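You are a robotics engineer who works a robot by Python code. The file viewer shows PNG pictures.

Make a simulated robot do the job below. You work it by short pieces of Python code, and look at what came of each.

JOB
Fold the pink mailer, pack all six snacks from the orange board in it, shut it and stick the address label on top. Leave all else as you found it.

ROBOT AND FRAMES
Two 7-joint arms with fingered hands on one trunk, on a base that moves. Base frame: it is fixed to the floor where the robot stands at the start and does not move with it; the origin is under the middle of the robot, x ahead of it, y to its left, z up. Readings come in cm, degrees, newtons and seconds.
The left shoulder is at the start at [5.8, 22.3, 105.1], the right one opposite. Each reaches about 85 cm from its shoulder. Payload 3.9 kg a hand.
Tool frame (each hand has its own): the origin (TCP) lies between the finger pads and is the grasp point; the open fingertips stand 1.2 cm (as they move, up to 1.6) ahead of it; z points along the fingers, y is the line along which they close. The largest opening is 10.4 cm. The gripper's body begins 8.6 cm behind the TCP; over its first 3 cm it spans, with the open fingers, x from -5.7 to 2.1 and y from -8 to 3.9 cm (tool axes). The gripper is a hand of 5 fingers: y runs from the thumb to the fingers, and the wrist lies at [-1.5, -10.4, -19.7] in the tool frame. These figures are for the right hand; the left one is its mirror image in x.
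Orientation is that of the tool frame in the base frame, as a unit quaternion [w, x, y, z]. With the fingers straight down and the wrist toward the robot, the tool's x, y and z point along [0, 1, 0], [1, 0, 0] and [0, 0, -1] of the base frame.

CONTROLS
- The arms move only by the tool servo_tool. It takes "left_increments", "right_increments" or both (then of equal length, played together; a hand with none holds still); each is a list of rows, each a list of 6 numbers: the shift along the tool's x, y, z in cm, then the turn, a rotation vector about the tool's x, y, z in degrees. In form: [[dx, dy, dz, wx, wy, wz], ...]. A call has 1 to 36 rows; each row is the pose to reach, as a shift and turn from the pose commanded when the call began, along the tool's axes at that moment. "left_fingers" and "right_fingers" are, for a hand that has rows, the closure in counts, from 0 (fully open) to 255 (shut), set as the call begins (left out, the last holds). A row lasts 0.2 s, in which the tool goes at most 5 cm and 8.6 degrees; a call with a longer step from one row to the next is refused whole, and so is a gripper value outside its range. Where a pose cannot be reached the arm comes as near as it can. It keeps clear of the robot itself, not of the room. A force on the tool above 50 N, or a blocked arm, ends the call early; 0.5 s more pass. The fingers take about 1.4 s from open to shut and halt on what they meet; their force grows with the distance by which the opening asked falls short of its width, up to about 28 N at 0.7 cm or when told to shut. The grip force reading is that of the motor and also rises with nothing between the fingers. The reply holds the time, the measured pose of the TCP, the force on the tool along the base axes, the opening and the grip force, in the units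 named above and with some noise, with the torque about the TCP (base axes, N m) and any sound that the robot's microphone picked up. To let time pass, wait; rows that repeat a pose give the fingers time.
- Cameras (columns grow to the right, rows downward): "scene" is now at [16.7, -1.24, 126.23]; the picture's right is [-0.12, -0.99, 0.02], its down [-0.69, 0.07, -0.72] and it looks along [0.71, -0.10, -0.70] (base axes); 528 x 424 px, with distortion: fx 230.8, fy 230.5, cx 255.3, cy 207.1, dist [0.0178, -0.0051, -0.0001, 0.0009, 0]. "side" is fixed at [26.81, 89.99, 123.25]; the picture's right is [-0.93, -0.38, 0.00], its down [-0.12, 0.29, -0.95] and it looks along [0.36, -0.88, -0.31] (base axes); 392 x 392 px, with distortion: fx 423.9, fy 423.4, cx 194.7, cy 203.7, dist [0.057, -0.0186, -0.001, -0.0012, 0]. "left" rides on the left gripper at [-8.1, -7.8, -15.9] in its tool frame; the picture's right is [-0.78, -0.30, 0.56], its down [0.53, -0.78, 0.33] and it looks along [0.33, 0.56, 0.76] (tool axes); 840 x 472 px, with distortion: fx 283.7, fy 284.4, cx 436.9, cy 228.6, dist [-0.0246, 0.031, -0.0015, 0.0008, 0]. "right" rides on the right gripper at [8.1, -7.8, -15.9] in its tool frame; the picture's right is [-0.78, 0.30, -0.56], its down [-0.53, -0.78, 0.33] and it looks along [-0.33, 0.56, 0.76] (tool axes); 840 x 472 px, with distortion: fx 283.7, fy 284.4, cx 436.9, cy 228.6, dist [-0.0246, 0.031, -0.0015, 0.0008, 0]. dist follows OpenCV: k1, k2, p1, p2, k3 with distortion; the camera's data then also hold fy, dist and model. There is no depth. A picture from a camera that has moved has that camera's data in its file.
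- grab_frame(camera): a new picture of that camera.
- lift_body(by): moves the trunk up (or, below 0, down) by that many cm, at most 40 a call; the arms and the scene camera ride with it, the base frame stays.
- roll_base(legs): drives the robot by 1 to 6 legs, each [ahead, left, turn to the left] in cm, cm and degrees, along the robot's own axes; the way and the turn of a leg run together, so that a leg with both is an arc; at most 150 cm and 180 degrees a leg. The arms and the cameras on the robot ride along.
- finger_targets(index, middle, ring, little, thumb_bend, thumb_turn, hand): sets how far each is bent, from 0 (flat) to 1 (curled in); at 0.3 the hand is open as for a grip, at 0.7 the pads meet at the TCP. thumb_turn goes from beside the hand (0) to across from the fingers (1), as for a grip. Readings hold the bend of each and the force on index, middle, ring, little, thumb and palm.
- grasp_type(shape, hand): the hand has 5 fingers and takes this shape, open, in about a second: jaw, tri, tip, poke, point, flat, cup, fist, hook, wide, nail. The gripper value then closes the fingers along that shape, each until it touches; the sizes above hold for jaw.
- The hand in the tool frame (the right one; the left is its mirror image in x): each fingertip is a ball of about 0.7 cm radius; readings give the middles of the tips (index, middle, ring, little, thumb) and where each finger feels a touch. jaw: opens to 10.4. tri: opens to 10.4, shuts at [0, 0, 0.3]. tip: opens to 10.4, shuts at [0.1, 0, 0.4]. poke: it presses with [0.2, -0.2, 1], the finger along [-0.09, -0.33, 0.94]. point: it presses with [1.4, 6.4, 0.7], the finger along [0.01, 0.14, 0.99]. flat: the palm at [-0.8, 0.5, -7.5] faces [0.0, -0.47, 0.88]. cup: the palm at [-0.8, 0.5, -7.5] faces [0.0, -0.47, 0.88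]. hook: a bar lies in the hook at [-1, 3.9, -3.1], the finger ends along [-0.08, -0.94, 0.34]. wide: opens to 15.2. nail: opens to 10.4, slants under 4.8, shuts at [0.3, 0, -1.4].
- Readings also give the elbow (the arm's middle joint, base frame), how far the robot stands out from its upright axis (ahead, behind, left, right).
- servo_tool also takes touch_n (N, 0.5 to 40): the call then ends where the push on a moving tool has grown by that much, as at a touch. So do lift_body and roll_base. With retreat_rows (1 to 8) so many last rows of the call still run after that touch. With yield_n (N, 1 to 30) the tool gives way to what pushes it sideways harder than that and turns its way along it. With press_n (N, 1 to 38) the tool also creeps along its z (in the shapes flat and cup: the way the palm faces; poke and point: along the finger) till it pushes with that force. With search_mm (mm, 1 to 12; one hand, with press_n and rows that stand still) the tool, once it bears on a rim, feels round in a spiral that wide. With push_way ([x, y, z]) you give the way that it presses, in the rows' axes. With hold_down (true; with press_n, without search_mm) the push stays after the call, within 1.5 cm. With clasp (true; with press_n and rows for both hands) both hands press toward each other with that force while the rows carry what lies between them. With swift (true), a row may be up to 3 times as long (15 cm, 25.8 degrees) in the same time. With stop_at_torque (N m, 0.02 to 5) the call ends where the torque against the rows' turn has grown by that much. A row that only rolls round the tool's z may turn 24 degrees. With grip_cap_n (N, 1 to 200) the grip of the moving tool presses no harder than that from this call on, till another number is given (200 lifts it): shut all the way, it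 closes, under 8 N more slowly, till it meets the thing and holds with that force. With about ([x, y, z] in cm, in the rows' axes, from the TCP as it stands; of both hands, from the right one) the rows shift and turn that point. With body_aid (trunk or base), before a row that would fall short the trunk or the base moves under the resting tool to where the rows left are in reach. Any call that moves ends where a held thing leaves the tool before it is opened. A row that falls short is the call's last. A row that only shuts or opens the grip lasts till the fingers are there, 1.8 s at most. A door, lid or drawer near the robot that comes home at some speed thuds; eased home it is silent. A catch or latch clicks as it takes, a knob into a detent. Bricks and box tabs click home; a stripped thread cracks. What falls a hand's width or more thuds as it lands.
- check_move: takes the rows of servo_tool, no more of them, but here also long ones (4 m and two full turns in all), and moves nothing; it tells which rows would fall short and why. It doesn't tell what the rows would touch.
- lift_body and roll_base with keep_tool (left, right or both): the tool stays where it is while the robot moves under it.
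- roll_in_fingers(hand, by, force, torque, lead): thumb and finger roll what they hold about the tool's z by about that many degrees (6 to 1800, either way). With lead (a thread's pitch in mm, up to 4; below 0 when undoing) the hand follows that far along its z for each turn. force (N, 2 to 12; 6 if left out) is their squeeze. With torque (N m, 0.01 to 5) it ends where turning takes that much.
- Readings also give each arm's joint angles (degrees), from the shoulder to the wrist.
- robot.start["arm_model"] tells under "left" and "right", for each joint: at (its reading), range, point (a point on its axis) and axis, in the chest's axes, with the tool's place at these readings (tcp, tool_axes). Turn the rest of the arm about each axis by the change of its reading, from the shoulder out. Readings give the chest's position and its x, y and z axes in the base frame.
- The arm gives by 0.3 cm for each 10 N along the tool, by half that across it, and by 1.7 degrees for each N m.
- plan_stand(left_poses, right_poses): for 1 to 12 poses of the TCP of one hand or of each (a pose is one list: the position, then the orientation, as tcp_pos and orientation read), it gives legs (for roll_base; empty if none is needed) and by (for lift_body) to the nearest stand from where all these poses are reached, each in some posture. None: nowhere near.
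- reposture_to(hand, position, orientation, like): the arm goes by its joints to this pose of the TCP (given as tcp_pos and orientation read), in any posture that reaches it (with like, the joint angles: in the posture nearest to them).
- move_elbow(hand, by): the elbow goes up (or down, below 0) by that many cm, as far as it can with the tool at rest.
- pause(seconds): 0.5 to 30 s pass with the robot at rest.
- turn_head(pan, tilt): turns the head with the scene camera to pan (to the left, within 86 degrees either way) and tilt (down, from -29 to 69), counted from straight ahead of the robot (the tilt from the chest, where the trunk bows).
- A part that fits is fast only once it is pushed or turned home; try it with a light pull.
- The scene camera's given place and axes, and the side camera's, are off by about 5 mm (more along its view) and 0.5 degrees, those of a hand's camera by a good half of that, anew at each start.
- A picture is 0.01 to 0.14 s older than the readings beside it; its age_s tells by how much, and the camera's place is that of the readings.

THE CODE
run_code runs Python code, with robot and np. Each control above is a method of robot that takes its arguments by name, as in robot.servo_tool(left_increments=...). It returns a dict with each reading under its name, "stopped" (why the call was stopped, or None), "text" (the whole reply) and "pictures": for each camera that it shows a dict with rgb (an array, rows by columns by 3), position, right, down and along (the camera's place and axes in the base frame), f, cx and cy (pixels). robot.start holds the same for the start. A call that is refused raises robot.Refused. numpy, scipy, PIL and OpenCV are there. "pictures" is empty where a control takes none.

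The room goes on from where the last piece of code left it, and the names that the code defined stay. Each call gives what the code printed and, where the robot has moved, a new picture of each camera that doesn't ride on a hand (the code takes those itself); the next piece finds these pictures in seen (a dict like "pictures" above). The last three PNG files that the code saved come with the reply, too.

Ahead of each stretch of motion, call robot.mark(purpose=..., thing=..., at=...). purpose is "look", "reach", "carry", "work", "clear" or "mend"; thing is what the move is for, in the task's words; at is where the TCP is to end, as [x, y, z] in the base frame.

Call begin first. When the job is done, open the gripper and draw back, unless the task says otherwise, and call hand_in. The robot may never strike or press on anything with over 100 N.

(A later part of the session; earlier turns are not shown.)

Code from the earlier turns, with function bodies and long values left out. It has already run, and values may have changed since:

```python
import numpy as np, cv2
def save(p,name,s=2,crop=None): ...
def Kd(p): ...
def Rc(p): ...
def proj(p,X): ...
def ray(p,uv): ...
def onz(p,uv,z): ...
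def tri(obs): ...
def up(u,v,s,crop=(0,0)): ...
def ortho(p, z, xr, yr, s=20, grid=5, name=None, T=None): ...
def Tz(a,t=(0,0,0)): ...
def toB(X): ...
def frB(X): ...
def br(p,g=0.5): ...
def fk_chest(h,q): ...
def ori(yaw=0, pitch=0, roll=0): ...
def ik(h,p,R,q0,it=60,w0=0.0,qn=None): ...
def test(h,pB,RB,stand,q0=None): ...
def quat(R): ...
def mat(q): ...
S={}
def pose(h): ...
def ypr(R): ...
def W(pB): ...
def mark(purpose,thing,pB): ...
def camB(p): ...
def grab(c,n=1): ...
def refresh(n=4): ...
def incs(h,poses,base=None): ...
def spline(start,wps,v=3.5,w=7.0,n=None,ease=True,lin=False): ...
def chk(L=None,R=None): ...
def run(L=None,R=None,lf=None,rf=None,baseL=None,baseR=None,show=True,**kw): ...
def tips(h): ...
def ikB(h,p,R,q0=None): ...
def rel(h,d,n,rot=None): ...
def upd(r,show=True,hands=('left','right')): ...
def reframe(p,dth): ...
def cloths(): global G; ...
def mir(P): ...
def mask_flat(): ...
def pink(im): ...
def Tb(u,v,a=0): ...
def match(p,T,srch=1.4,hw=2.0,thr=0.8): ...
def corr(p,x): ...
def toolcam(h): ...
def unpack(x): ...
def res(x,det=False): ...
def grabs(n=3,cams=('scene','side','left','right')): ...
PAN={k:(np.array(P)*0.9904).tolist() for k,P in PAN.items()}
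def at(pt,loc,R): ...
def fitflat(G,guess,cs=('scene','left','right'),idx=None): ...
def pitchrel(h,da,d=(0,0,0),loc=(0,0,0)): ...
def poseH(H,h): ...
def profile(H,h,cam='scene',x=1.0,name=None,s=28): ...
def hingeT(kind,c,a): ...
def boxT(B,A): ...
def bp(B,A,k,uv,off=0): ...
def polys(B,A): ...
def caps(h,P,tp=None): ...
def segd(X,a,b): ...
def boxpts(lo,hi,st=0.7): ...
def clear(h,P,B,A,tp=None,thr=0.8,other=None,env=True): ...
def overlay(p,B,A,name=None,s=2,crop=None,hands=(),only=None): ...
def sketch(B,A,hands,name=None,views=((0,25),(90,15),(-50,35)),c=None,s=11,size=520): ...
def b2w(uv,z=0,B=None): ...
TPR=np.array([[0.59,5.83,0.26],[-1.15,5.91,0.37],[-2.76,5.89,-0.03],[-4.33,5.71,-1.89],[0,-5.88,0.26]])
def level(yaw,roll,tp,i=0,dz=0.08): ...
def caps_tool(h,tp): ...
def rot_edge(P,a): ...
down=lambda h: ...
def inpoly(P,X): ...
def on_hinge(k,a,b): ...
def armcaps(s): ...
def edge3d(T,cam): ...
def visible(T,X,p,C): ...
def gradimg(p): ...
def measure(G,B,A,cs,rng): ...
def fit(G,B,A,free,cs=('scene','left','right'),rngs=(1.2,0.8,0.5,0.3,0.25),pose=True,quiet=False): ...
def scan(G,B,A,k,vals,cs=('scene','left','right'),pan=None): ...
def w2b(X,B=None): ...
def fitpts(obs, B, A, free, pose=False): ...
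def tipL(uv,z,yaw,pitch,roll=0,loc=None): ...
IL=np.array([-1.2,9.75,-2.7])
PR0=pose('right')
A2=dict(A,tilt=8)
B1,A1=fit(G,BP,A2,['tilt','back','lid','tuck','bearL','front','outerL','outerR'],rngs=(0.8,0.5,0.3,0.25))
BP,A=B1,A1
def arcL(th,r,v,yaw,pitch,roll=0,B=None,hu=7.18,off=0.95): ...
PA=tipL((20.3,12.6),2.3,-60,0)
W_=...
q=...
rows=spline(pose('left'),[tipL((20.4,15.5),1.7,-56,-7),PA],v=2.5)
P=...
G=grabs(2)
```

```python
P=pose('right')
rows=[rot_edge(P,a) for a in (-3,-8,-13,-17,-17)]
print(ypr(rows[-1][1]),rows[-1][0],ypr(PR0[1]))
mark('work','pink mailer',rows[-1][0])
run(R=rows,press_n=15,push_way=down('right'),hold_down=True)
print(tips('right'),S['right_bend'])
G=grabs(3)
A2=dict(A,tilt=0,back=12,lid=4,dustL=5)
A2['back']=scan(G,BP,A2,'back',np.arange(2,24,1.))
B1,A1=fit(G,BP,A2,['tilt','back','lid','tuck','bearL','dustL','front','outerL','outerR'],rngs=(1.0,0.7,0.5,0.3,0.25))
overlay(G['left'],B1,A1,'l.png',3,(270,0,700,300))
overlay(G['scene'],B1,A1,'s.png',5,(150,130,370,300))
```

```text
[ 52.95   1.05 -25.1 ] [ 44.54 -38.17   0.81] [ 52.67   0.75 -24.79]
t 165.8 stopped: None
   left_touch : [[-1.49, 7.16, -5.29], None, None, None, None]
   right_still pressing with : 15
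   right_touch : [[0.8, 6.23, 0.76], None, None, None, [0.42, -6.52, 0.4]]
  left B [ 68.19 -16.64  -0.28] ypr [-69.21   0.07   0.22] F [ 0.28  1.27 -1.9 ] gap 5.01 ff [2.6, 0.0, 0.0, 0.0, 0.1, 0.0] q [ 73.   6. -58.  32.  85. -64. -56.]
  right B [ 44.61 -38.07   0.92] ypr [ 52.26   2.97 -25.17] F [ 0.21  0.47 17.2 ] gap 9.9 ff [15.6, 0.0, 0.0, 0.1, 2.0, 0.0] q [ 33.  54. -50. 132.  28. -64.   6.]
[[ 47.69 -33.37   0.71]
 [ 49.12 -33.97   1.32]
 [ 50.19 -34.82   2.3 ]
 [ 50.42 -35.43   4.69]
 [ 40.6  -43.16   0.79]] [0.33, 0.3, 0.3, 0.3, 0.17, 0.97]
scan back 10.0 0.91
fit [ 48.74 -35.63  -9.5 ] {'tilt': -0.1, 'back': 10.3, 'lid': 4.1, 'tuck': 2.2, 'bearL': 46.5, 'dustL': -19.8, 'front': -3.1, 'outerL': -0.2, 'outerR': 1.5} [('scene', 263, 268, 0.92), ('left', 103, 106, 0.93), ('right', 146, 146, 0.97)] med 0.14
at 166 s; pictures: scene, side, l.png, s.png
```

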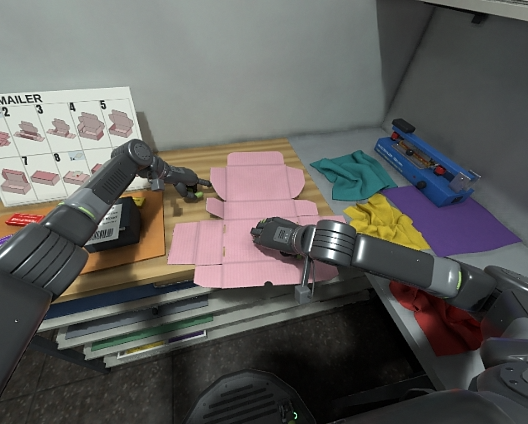

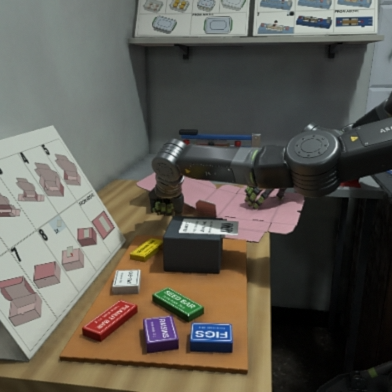

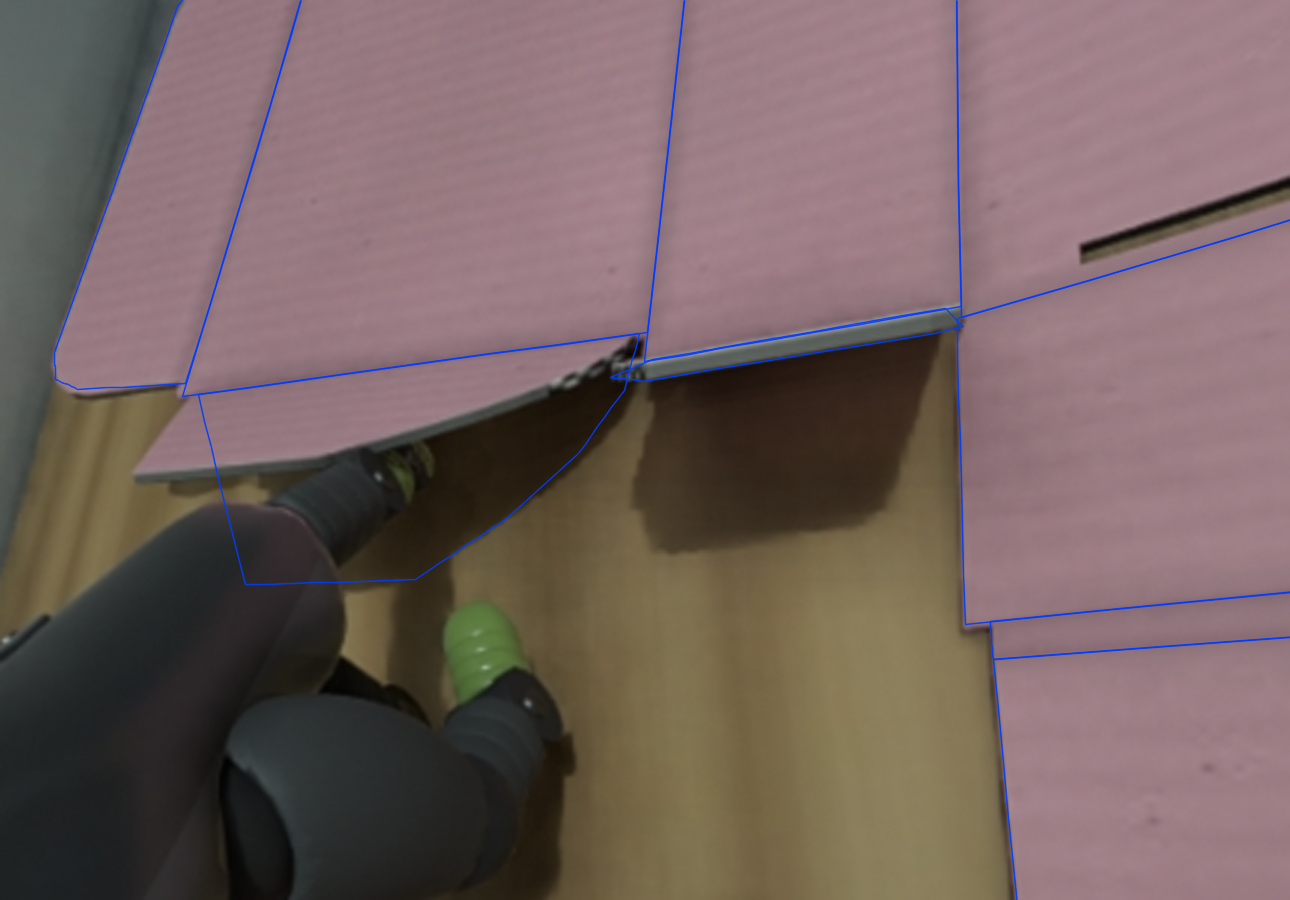

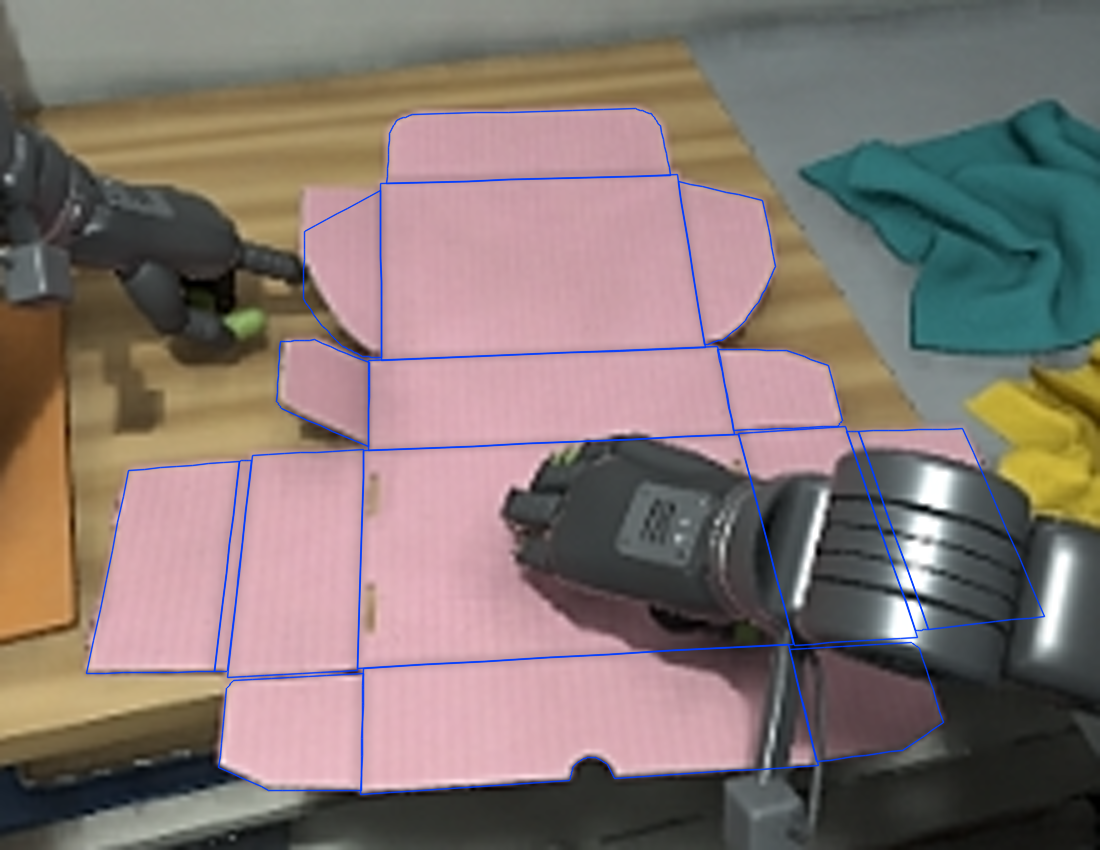

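```python
A2=dict(A1);A2['dustL']=scan(G,B1,A2,'dustL',np.arange(0,50,1.5))
BP,A=fit(G,B1,A2,['tilt','back','lid','tuck','bearL','dustL','front','outerL','outerR'],rngs=(0.5,0.3,0.25))
WP=[tipL((20,10.5),2.6,-63,4),tipL((19.7,8.5),3.8,-66,13),arcL(35,12.3,7.8,-69,19),arcL(50,11.3,7.8,-76,19),arcL(70,9.7,8,-86,13),arcL(90,8.4,8.3,-94,7),arcL(100,8.2,8.3,-96,6)]
q=None
for P,th in zip(WP,(16,21,35,50,70,90,100)):
    a=dict(bearL=48,back=th-2,lid=4,dustL=10)
    q,ep,er,pts=ikB('left',*P,q0=q)
    print(th,P[0],np.round(q),round(ep,2),round(er,2),clear('left',P,BP,a,thr=1.0,other=caps('right',pose('right'))))
rows=spline(pose('left'),WP,v=1.8,w=5)
print(len(rows));chk(L=rows)
```

```text
scan dustL 33.0 0.86
fit [ 48.73 -35.63  -9.51] {'tilt': -0.1, 'back': 10.1, 'lid': 4.2, 'tuck': 2.9, 'bearL': 46.6, 'dustL': 31.9, 'front': -3.1, 'outerL': -0.2, 'outerR': 1.4} [('scene', 290, 290, 0.9), ('left', 135, 135, 0.9), ('right', 147, 147, 0.97)] med 0.15
16 [ 68.47 -19.12  -0.77] [ 75.  -0. -55.  20.  89. -64. -67.] 0.0 0.01 {'dustL:index2': -0.81, 'dustL:index1': -0.48, 'lid:index2': 0.45, 'table:thumb1': 0.66, 'table:thumb2': 0.76, 'dustL:middle1': 0.99}
21 [ 68.5  -21.59  -1.02] [ 75.  -4. -47.   9.  94. -63. -82.] 0.05 0.14 {'dustL:index2': -0.78, 'dustL:middle1': -0.58, 'dustL:index1': -0.57, 'lid:index2': -0.54, 'table:thumb1': 0.44, 'table:thumb2': 0.54, 'dustL:ring1': 0.73}
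35 [ 67.09 -22.47   0.65] [ 69.   2. -45.  27.  96. -64. -77.] 0.0 0.0 {'dustL:middle1': -0.86, 'dustL:index2': -0.79, 'lid:index2': -0.76, 'dustL:index1': -0.61, 'dustL:palm': 0.13, 'dustL:ring1': 0.41, 'lid:index1': 0.44}
50 [ 65.53 -22.04   2.42] [ 70.   3. -45.  28.  97. -71. -80.] 0.0 0.0 {'dustL:index2': -0.83, 'lid:index2': -0.79, 'dustL:index1': -0.76, 'dustL:middle1': -0.48, 'dustL:palm': -0.07, 'dustL:thumb2': 0.21, 'lid:index1': 0.52}
70 [ 63.34 -20.89   4.07] [ 73.   3. -49.  29.  95. -81. -81.] 0.0 0.0 {'dustL:index1': -0.67, 'lid:index2': -0.51, 'dustL:index2': -0.51, 'dustL:palm': -0.5, 'dustL:thumb2': 0.55, 'lid:index1': 0.67}
90 [ 61.47 -19.98   4.63] [ 75.   4. -52.  33.  93. -86. -82.] 0.0 0.0 {'lid:index2': -0.29, 'dustL:index2': -0.12, 'dustL:index1': 0.23, 'back:index2': 0.72}
100 [ 60.38 -19.8    4.64] [ 73.   6. -53.  38.  93. -87. -80.] 0.0 0.0 {'lid:index2': -0.38, 'dustL:index2': 0.02, 'back:index2': 0.53, 'dustL:index1': 0.61}
13
every row is in reach
left fingertips at the last pose, as now bent (base frame): [[61.7, -15.8, 92.4], [64.6, -5.3, 94.4], [66.1, -5.0, 95.0], [67.3, -5.0, 95.4], [61.6, -9.2, 91.9]]
at 166 s; pictures: scene, side
```

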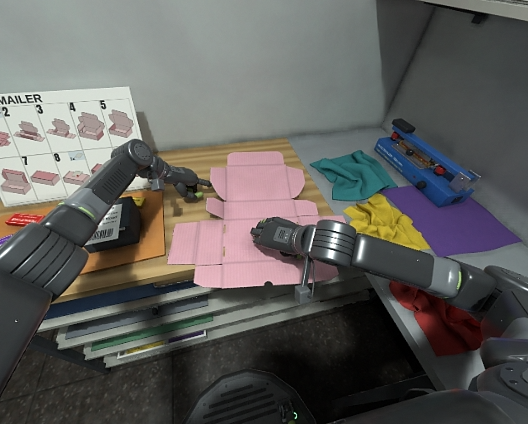

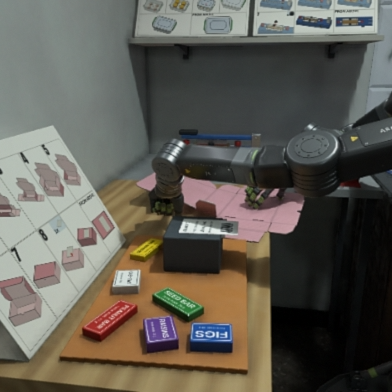

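```python
WP=[tipL((19.6,10.6),2.6,-61,4),tipL((18.8,8.7),3.8,-63,12),arcL(35,11.6,8,-68,18),arcL(50,11,8,-76,18),arcL(70,9.7,8,-86,13)]
print([np.round(ikB('left',*P)[0][3]) for P in WP])
rows=spline(pose('left'),WP,v=1.5,w=5)
mark('work','pink mailer',rows[-1][0])
run(L=rows)
G=grabs(3)
A2=dict(A,back=66,lid=5,dustL=15)
A2['back']=scan(G,BP,A2,'back',np.arange(30,80,1.5))
A2['dustL']=scan(G,BP,A2,'dustL',np.arange(0,60,2))
B1,A1=fit(G,BP,A2,['tilt','back','lid','tuck','bearL','dustL','front','outerL','outerR'],rngs=(1.0,0.7,0.5,0.3,0.25))
overlay(G['left'],B1,A1,'l.png',1.6)
overlay(G['scene'],B1,A1,'s.png',5,(150,110,370,300))
```

```text
[np.float64(32.0), np.float64(36.0), np.float64(35.0), np.float64(30.0), np.float64(29.0)]
t 168.4 stopped: None
   left_touch : [[-2.41, 8.79, -4.02], None, None, None, None]
   right_still pressing with : 15
   right_touch : [[1.08, 5.41, 1.11], None, None, None, None]
  left B [ 63.65 -21.25   4.35] ypr [-95.19  13.46  -0.16] F [2.02 0.78 1.1 ] gap 5.18 ff [2.5, 0.0, 0.1, 0.1, 0.0, 0.0] q [ 74.   3. -49.  28.  96. -80. -82.]
  right B [ 44.8  -38.05   1.23] ypr [ 52.46   2.73 -24.85] F [-2.07  0.36 15.3 ] gap 10.03 ff [14.8, 0.1, 0.0, 0.0, 0.1, 0.1] q [ 34.  54. -50. 132.  29. -65.   6.]
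scan back 75.0 0.54
scan dustL 18 0.7
fit [ 48.49 -36.19 -12.69] {'tilt': -0.2, 'back': 76.9, 'lid': 0.2, 'tuck': -7.1, 'bearL': 48.4, 'dustL': 22.1, 'front': -9.2, 'outerL': 0.1, 'outerR': 1.9} [('scene', 244, 267, 0.78), ('left', 176, 210, 0.54), ('right', 128, 184, 0.58)] med 0.44
at 169 s; pictures: scene, side, l.png, s.png
```

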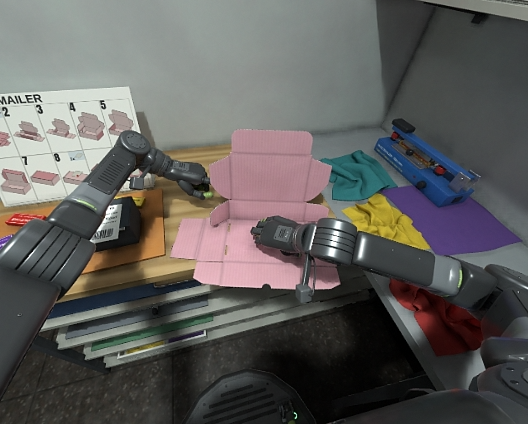

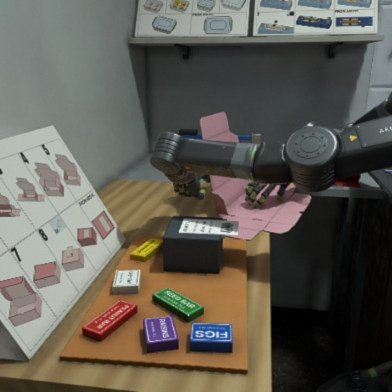

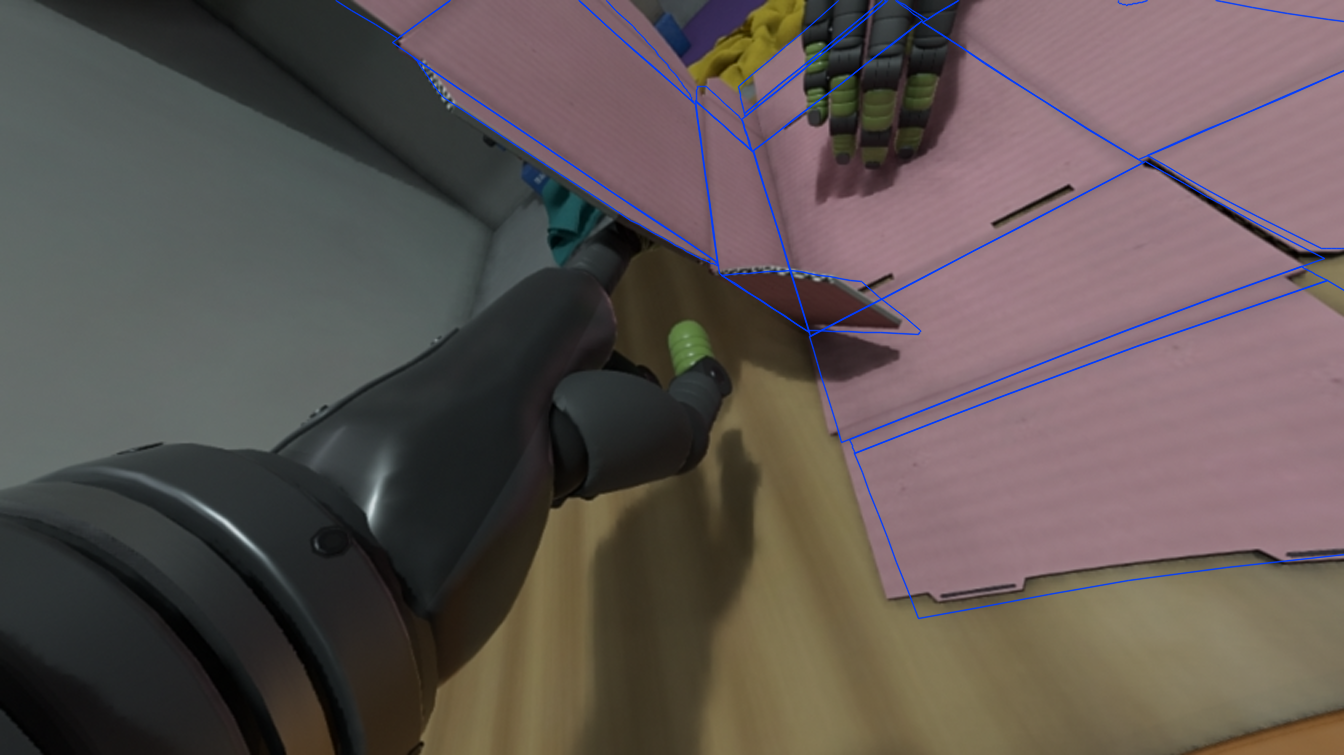

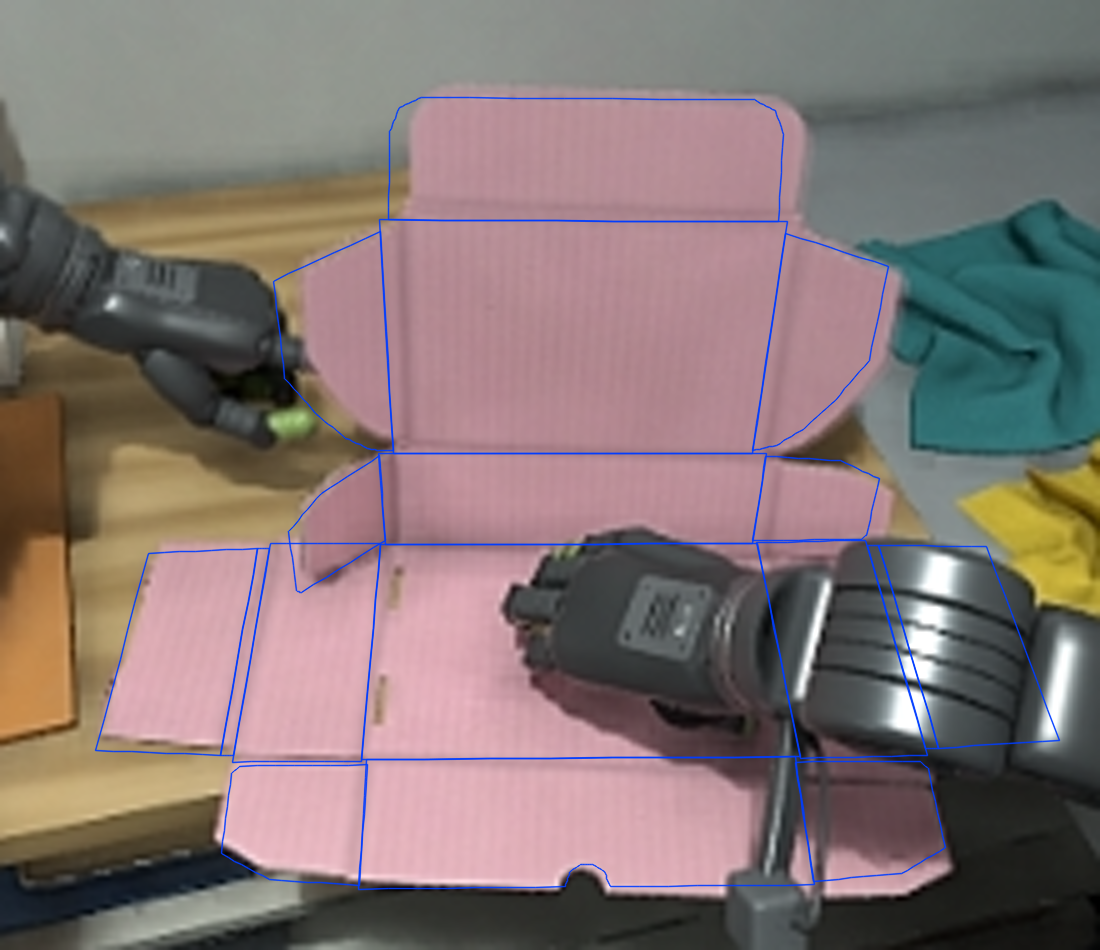

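```python
def px(p,xy,s,o=(0,0)): return (p,(np.array(xy,float)+.5)/s-.5+np.array(o))
sc=lambda xy,k,q:(*px(G['scene'],xy,5,(150,110)),k,q)
lf_=lambda xy,k,q:(*px(G['left'],xy,1.6),k,q)
obs=[sc((160,543),'innerL',(6.54,24.86)),sc((103,735),'innerL',(-6.54,24.86)),sc((397,587),'base',(3.76,10.68)),sc((381,700),'base',(-3.76,10.68)),sc((585,872),'front',(-12.56,0)),
sc((905,278),'dustR',(25.06,-15.79)),sc((405,215),'lid',(27.43,10.2)),sc((803,222),'lid',(27.43,-10.2)),sc((305,262),'dustL',(25.06,15.79)),lf_((888,598),'innerL',(6.54,24.86)),lf_((1032,205),'base',(-3.76,10.68)),lf_((900,325),'bearL',(7.6,17.7)),lf_((719,270),'back',(13.62,11))]
B2,A2=fitpts(obs,B1,dict(A1,tuck=0,front=-3),['tilt','back','lid','bearL','dustL','front'],pose=True)
B1,A1=fit(G,B2,A2,['tilt','back','lid','tuck','bearL','dustL','front','outerL','outerR'],rngs=(0.6,0.4,0.3,0.25))
overlay(G['left'],B1,A1,'l.png',1.6)
overlay(G['scene'],B1,A1,'s.png',5,(150,110,370,300))
overlay(G['right'],B1,A1,'r.png',1.6)
print(tips('right'),tips('left'))
```

```text
pts [ 47.64 -36.45 -16.4 ] {'tilt': np.float64(-1.1), 'back': np.float64(73.4), 'lid': np.float64(-3.1), 'bearL': np.float64(48.3), 'dustL': np.float64(25.9), 'front': np.float64(0.8)} [ 1.5  0.6 -0.3  0.5  0.5  1.3  0.2  0.9 -0.9 -0.1  0.3 -0.7  0.7 -1.1  0.4  0.6 -0.4  0.3  0.2 -1.6 -0.   1.4  3.   1.2 -3.8  0. ]
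fit [ 47.76 -36.34 -16.04] {'tilt': -0.5, 'back': 72.5, 'lid': -2.0, 'tuck': -0.1, 'bearL': 48.9, 'dustL': 28.7, 'front': 0.4, 'outerL': 0.4, 'outerR': 2.3} [('scene', 269, 269, 0.93), ('left', 211, 228, 0.81), ('right', 157, 197, 0.76)] med 0.27
[[ 47.39 -33.78   0.7 ]
 [ 49.3  -33.94   1.6 ]
 [ 50.38 -34.79   2.58]
 [ 50.63 -35.4    4.96]
 [ 41.34 -42.83   0.72]] [[ 61.06 -29.86   9.32]
 [ 64.81 -19.38   9.83]
 [ 66.35 -19.04  10.33]
 [ 67.59 -19.17  10.64]
 [ 61.74 -23.45   7.69]]
at 169 s; pictures: l.png, s.png, r.png
```

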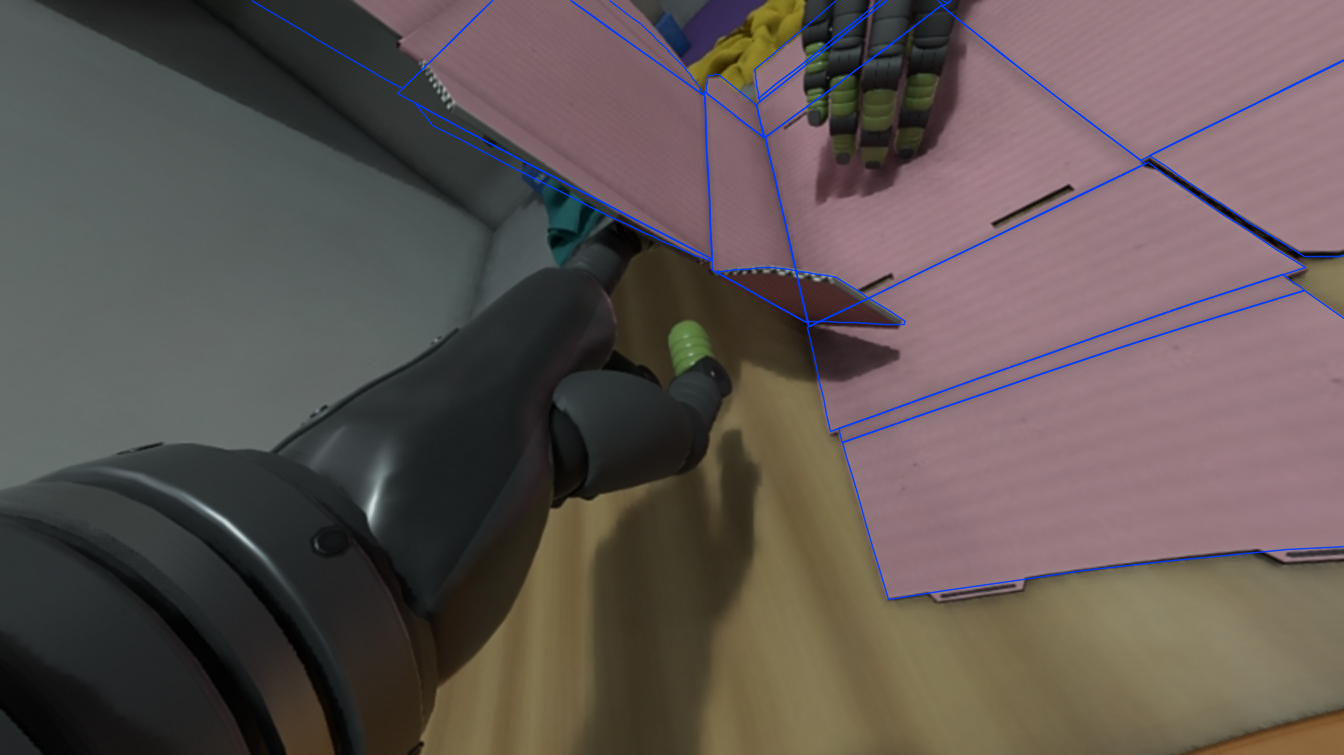

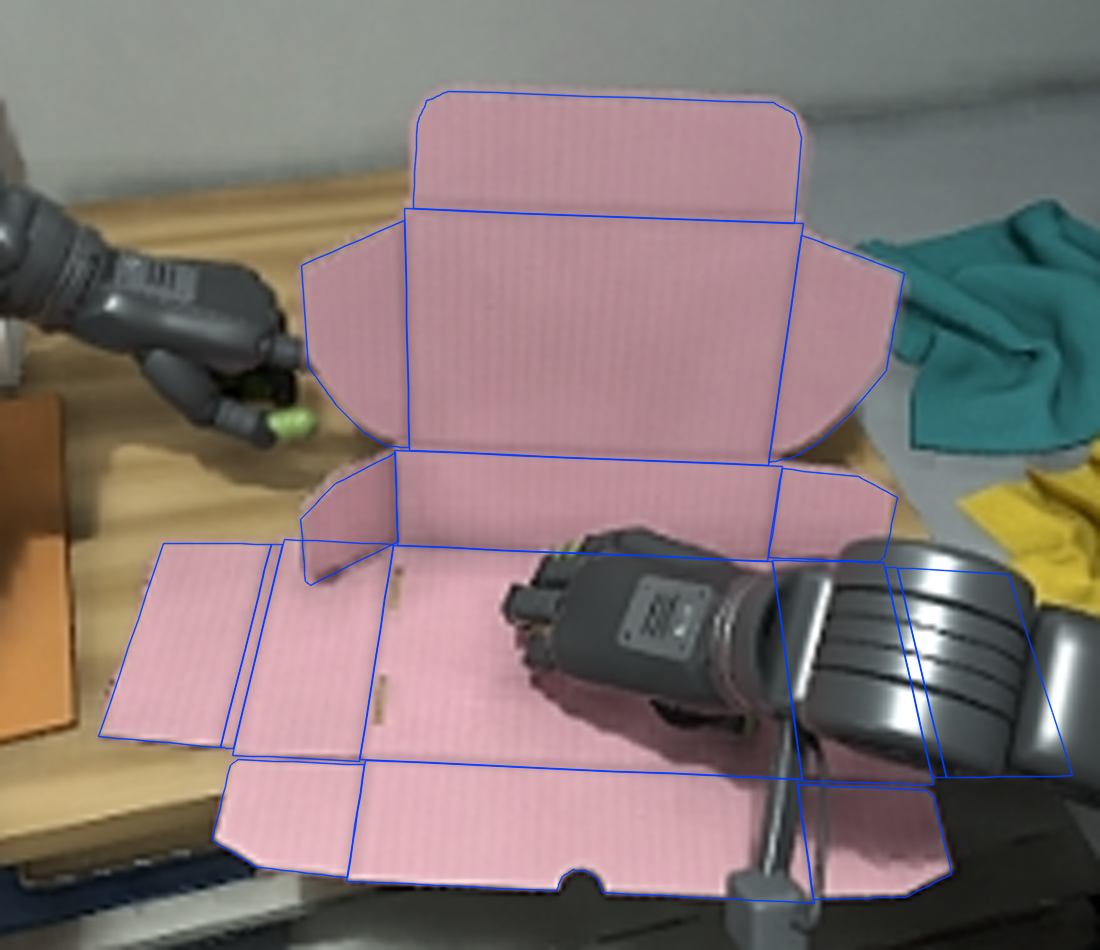

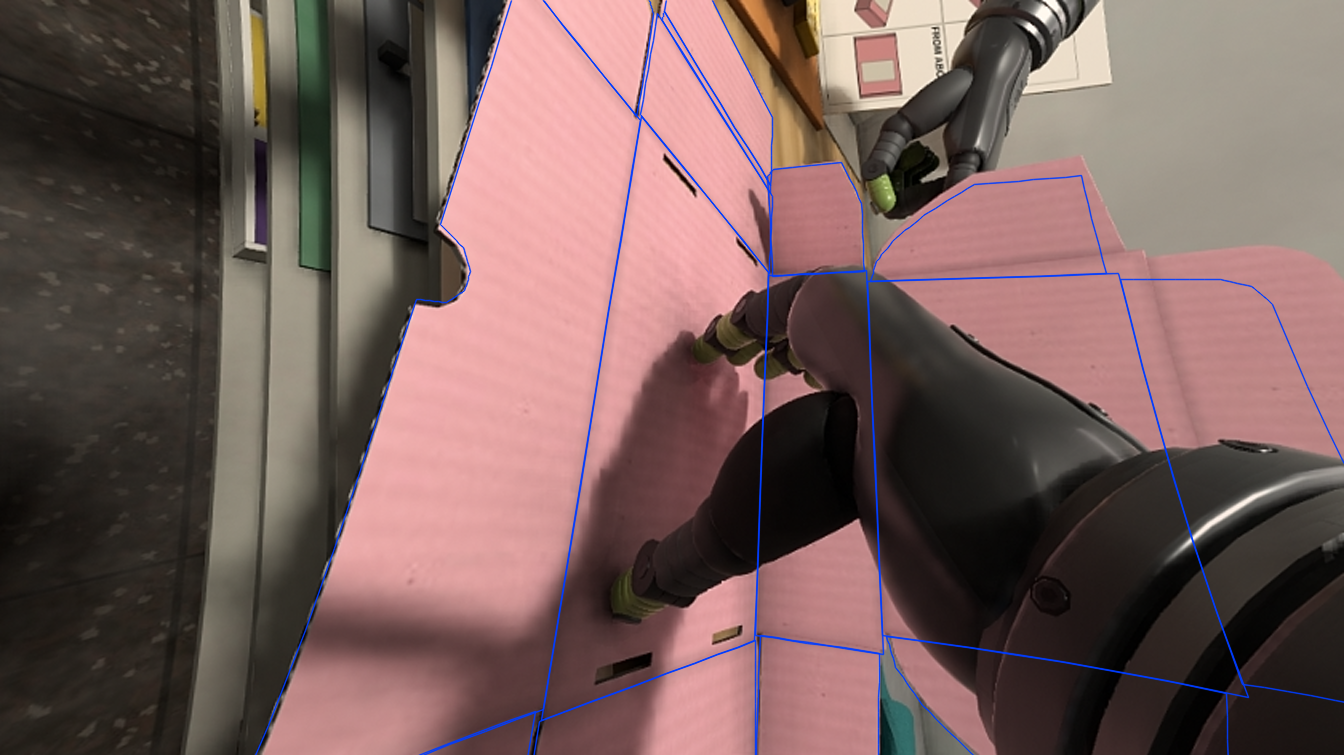

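```python
A2=dict(A1,lid=6,tuck=0,dustL=20)
A2['lid']=scan(G,B1,A2,'lid',np.arange(-4,16,1.))
A2['dustL']=scan(G,B1,A2,'dustL',np.arange(0,45,1.))
BP,A=fit(G,B1,A2,['tilt','back','lid','tuck','bearL','dustL','front','outerL','outerR','dustR'],rngs=(0.6,0.4,0.3,0.25))
overlay(G['left'],BP,A,'l.png',3,(200,0,640,260))
overlay(G['right'],BP,A,'r.png',3,(420,0,840,260))
print(clear('left',pose('left'),BP,A,thr=1.5), w2b(tips('left')[0]),w2b(tips('right')[0]),w2b(tips('right')[4]))
```

```text
scan lid 6.0 0.94
scan dustL 25.0 0.9
fit [ 47.83 -36.31 -15.82] {'tilt': -0.2, 'back': 72.8, 'lid': 4.8, 'tuck': -10.4, 'bearL': 48.8, 'dustL': 23.9, 'front': -0.4, 'outerL': 0.4, 'outerR': 2.1, 'dustR': 0.0} [('scene', 252, 252, 0.96), ('left', 206, 206, 0.89), ('right', 171, 181, 0.93)] med 0.27
{'lid:index2': 0.07, 'dustL:index2': 0.07, 'dustL:index1': 0.68} [10.97  9.81  9.32] [-1.11  2.31  0.7 ] [-4.46 -8.04  0.72]
at 169 s; pictures: l.png, r.png
```

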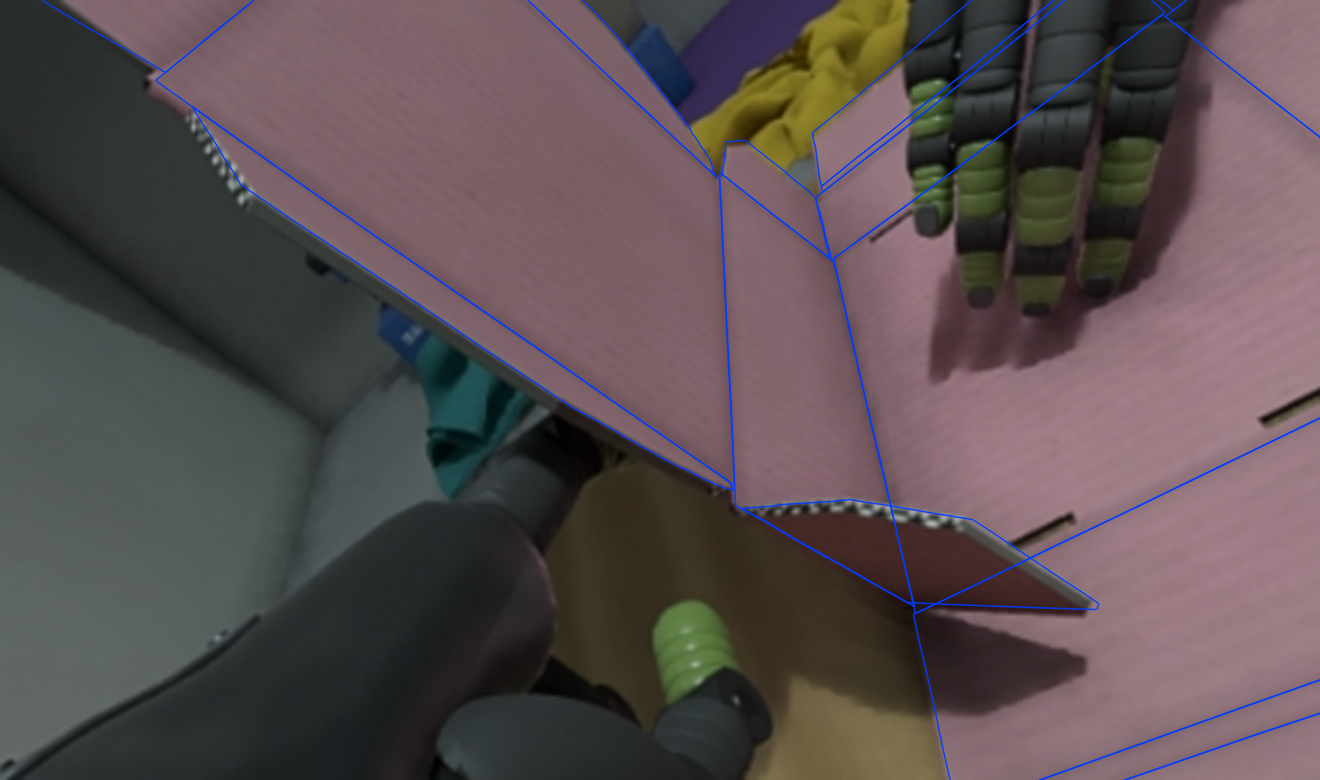

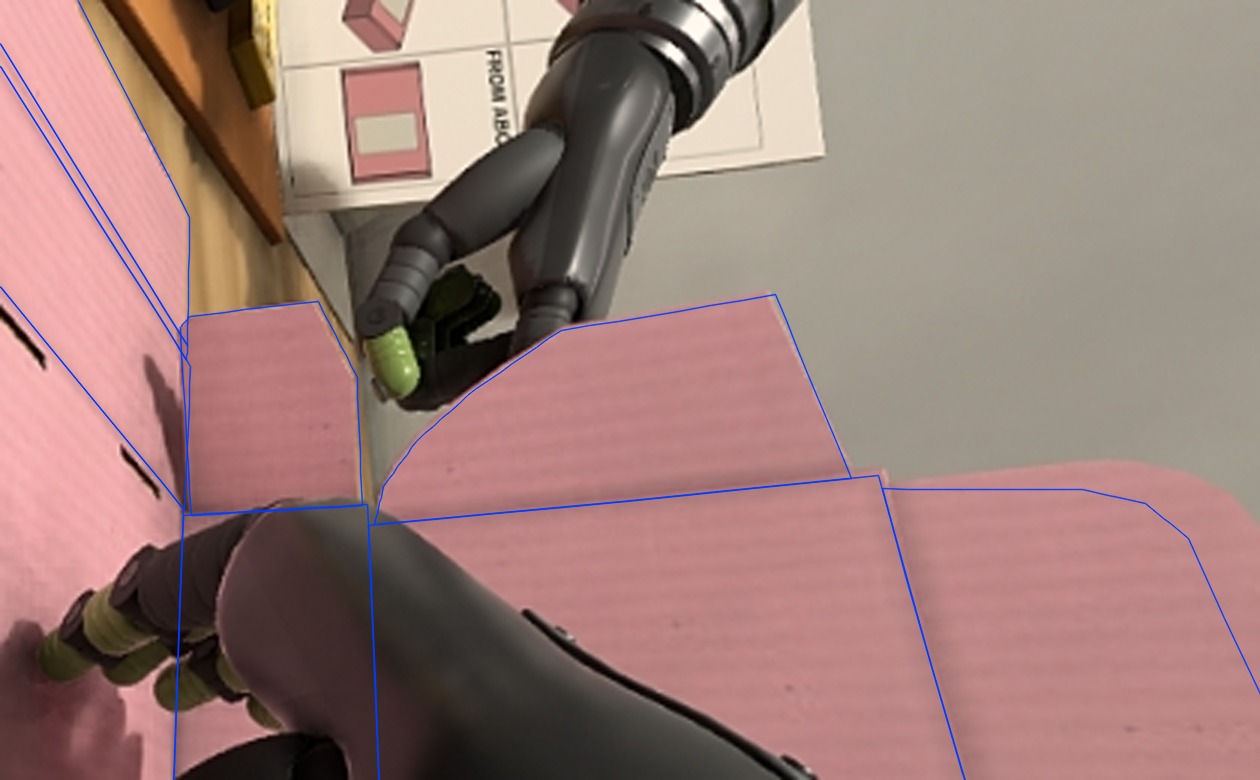

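```python
WP=[arcL(84,8.9,9.3,-86,9),arcL(97,8.2,8.8,-92,6)]
for P,th in zip(WP,(84,96)):
    print(np.round(ikB('left',*P)[0]),clear('left',P,BP,dict(A,back=th,lid=3),thr=1.0,other=caps('right',pose('right'))))
rows=spline(pose('left'),WP,v=1.2,w=5);rows.append(rows[-1])
mark('work','pink mailer',rows[-1][0])
run(L=rows)
G=grabs(3)
FREE=['tilt','back','lid','tuck','bearL','dustL','front','outerL','outerR']
A2=dict(A,back=94,lid=3,tuck=0)
A2['back']=scan(G,BP,A2,'back',np.arange(80,104,1.))
B1,A1=fit(G,BP,A2,FREE,rngs=(1.0,0.7,0.5,0.3,0.25))
overlay(G['left'],B1,A1,'l.png',1.6)
overlay(G['scene'],B1,A1,'s.png',5,(150,110,370,300))
```

```text
[ 76.   2. -52.  28.  95. -85. -84.] {'lid:index2': -0.58, 'dustL:index2': -0.56, 'dustL:index1': 0.38}
[ 77.   0. -53.  27.  94. -88. -87.] {'lid:index2': -0.61, 'dustL:index2': -0.44, 'dustL:index1': 0.69}
t 171.0 stopped: None
   left_touch : [[-1.69, 9.7, -2.38], None, None, None, None]
   right_still pressing with : 15
   right_touch : [[0.9, 5.53, 1.14], None, None, None, [0.33, -5.94, 0.86]]
  left B [ 61.17 -21.15   4.72] ypr [-107.06    6.32   -0.32] F [ 6.66 -2.29  4.9 ] gap 5.16 ff [8.0, 0.0, 0.1, 0.0, 0.1, 0.0] q [ 76.   1. -53.  29.  93. -88. -85.]
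  right B [ 44.72 -38.22   1.22] ypr [ 52.68   2.8  -24.84] F [-3.23  0.2  16.  ] gap 10.06 ff [15.4, 0.0, 0.1, 0.0, 0.6, 0.0] q [ 33.  54. -50. 132.  29. -65.   6.]
scan back 96.0 0.96
fit [ 47.75 -36.28 -15.73] {'tilt': -0.5, 'back': 93.6, 'lid': 7.2, 'tuck': -3.3, 'bearL': 49.2, 'dustL': 22.4, 'front': 0.8, 'outerL': 0.6, 'outerR': 2.6} [('scene', 254, 254, 0.98), ('left', 238, 238, 0.96), ('right', 169, 169, 0.99)] med 0.18
at 171 s; pictures: scene, side, l.png, s.png
```

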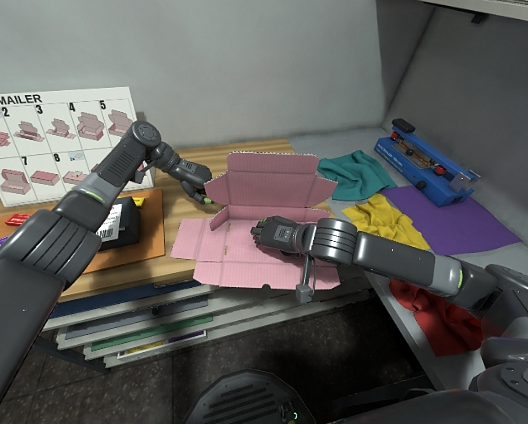

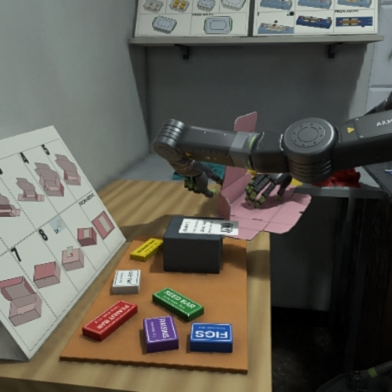

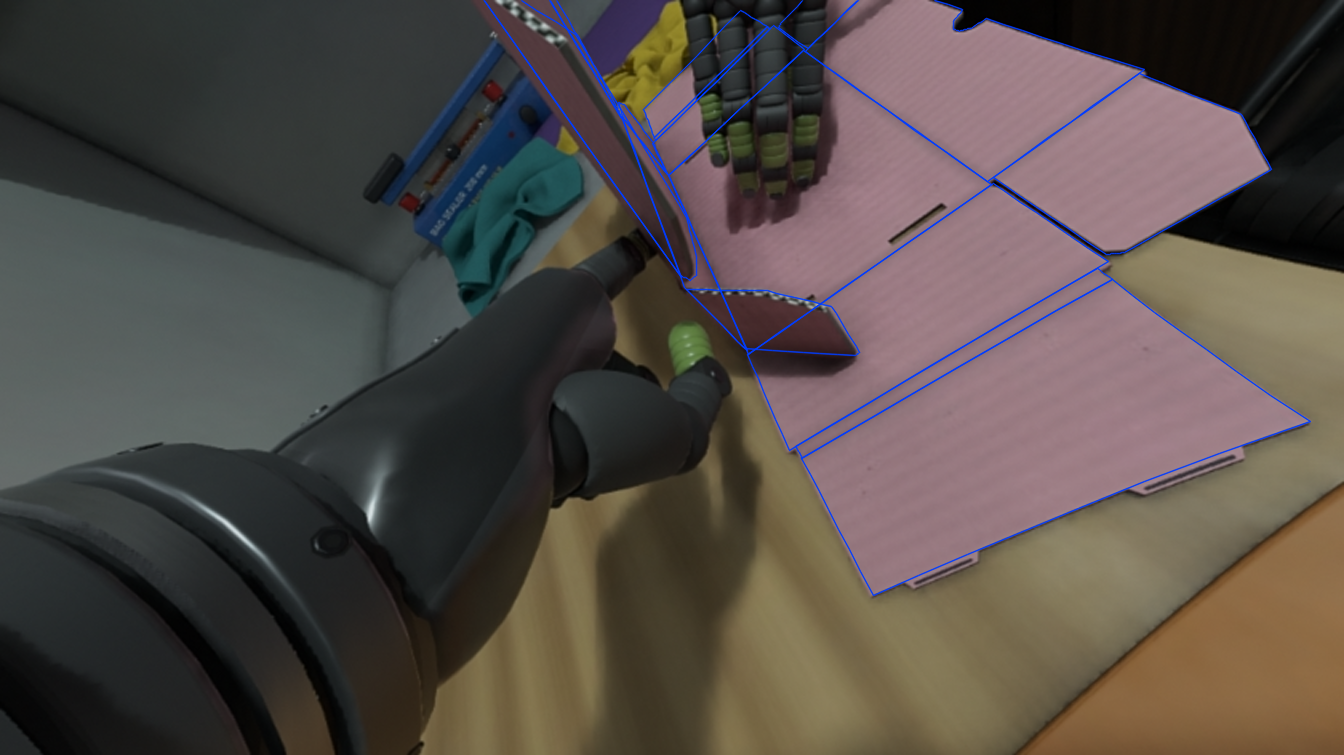

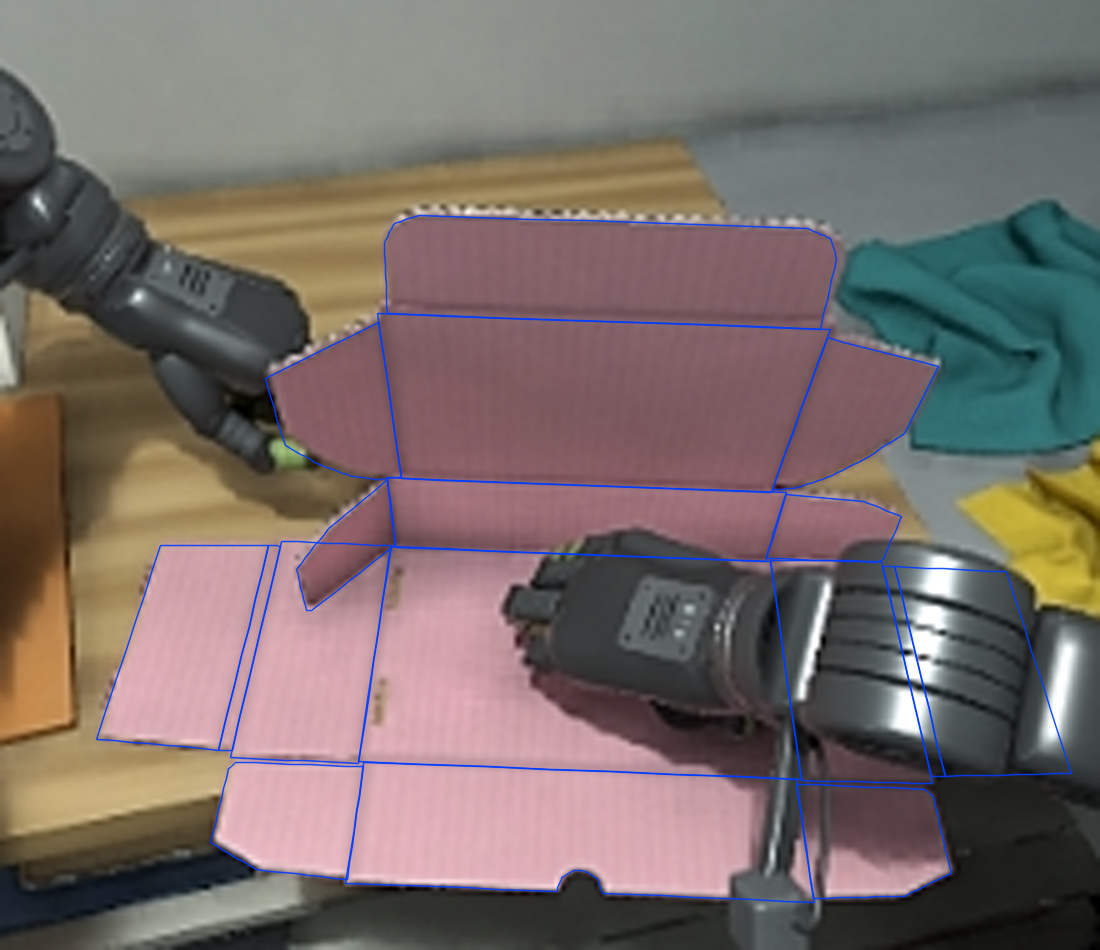

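```python
BP,A=B1,A1
Ag=dict(A,back=80,lid=0,tuck=0,tilt=0)
def tipAt(X,yaw,pitch,roll=0,B=None): return at(X,IL,ori(yaw+(BP if B is None else B)[2],pitch,roll))
def earP(k,phi,L,h,yaw,pitch,A_,gap=0,roll=0):
    s=1 if k[0]=='b' else -1; m=1 if k[-1]=='L' else -1
    return tipAt(bp(BP,dict(A_,**{k:phi}),k,(s*(7.18+h),m*(11+L)),-0.95-gap),yaw,pitch,roll)
WP=[tipL((9.3,10.5),8.4,-91,5),tipL((9.8,14.5),7.3,-90,3),earP('bearL',49,5,2.8,-88,0,Ag,gap=1.2)]
rows=spline(pose('left'),WP,v=2.5)
for P in rows: print(w2b(P[0]+P[1]@IL),np.round(ikB('left',*P)[0]),clear('left',P,BP,Ag,thr=0.8))
for phi,yw in ((60,-86),(80,-84),(100,-82)):
    P=earP('bearL',phi,5,2.8,yw,0,Ag);print(phi,w2b(P[0]+P[1]@IL),clear('left',P,BP,dict(Ag,bearL=phi),thr=1.0,other=caps('right',pose('right'))))
chk(L=rows)
mark('reach','pink mailer',rows[-1][0])
run(L=rows)
G=grabs(3)
A2=dict(Ag);A2['back']=scan(G,BP,A2,'back',np.arange(60,94,1.))
B1,A1=fit(G,BP,A2,FREE,rngs=(1.0,0.7,0.5,0.3,0.25))
overlay(G['left'],B1,A1,'l.png',1.6)
```

```text
[8.34 9.44 8.5 ] [ 80.  -4. -53.  15.  93. -89. -93.] {'dustL:index2': -0.82, 'dustL:index1': -0.48, 'lid:index2': -0.44}
[ 9.56 11.19  8.29] [  85.   -8.  -54.    2.   94.  -89. -100.] {'dustL:index2': 0.29, 'lid:index2': 0.44}
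[ 9.87 13.31  7.78] [  85.   -6.  -54.    2.   93.  -89. -101.] {}
[ 9.47 15.16  6.76] [  84.   -5.  -55.    2.   92.  -89. -102.] {}
[ 7.98 15.91  5.31] [ 78.   3. -54.  20.  91. -89. -93.] {}
[ 6.24 16.01  3.93] [ 72.  10. -55.  37.  90. -87. -85.] {}
[ 5.34 15.9   3.27] [ 70.  13. -55.  43.  90. -86. -82.] {}
60 [ 3.87 14.32  3.53] {'bearL:index2': 0.01}
80 [ 2.98 12.8   3.68] {'bearL:index2': 0.01}
100 [ 2.65 11.07  3.74] {'bearL:index2': 0.0}
left hand would fall short: row 2, 3, 4 (row 2: the arm is stretched; short by 1.4 cm and 1.0 degrees; another posture of the arm reaches the last pose; with body_aid the robot looks for a place from which the rows are in reach)
left fingertips at the last pose, as now bent (base frame): [[60.4, -9.3, 86.9], [63.1, 0.9, 90.2], [64.6, 1.1, 90.8], [65.8, 1.1, 91.2], [60.2, -2.7, 87.2]]
t 171.9 stopped: None
   left_touch : [[-1.35, 10.1, -3.41], None, None, None, None]
   left hand out of reach, approached as far as the arm can : row 2 (row 2: the arm is stretched; short by 1.2 cm and 1.0 degrees)
   right_still pressing with : 15
   right_touch : [[0.9, 5.51, 1.08], None, None, None, [0.25, -6.02, 0.91]]
  left B [ 62.66 -19.87   4.39] ypr [-107.39    4.71   -0.03] F [ 1.39 -1.13 -1.  ] gap 5.74 ff [1.6, 0.0, 0.1, 0.1, 0.0, 0.0] q [ 82.  -5. -53.  10.  92. -90. -96.]
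  right B [ 44.71 -38.24   1.22] ypr [ 52.6    2.61 -24.99] F [-2.53  0.15 15.1 ] gap 9.55 ff [14.9, 0.0, 0.0, 0.1, 0.6, 0.1] q [ 34.  54. -50. 132.  29. -65.   6.]
scan back 92.0 0.89
fit [ 47.75 -36.42 -15.94] {'tilt': -1.2, 'back': 90.0, 'lid': 5.4, 'tuck': 0.3, 'bearL': 47.6, 'dustL': 23.9, 'front': -1.0, 'outerL': 0.8, 'outerR': 2.1} [('scene', 252, 252, 0.95), ('left', 224, 225, 0.91), ('right', 166, 166, 0.95)] med 0.23
at 178 s; pictures: scene, side, l.png
```

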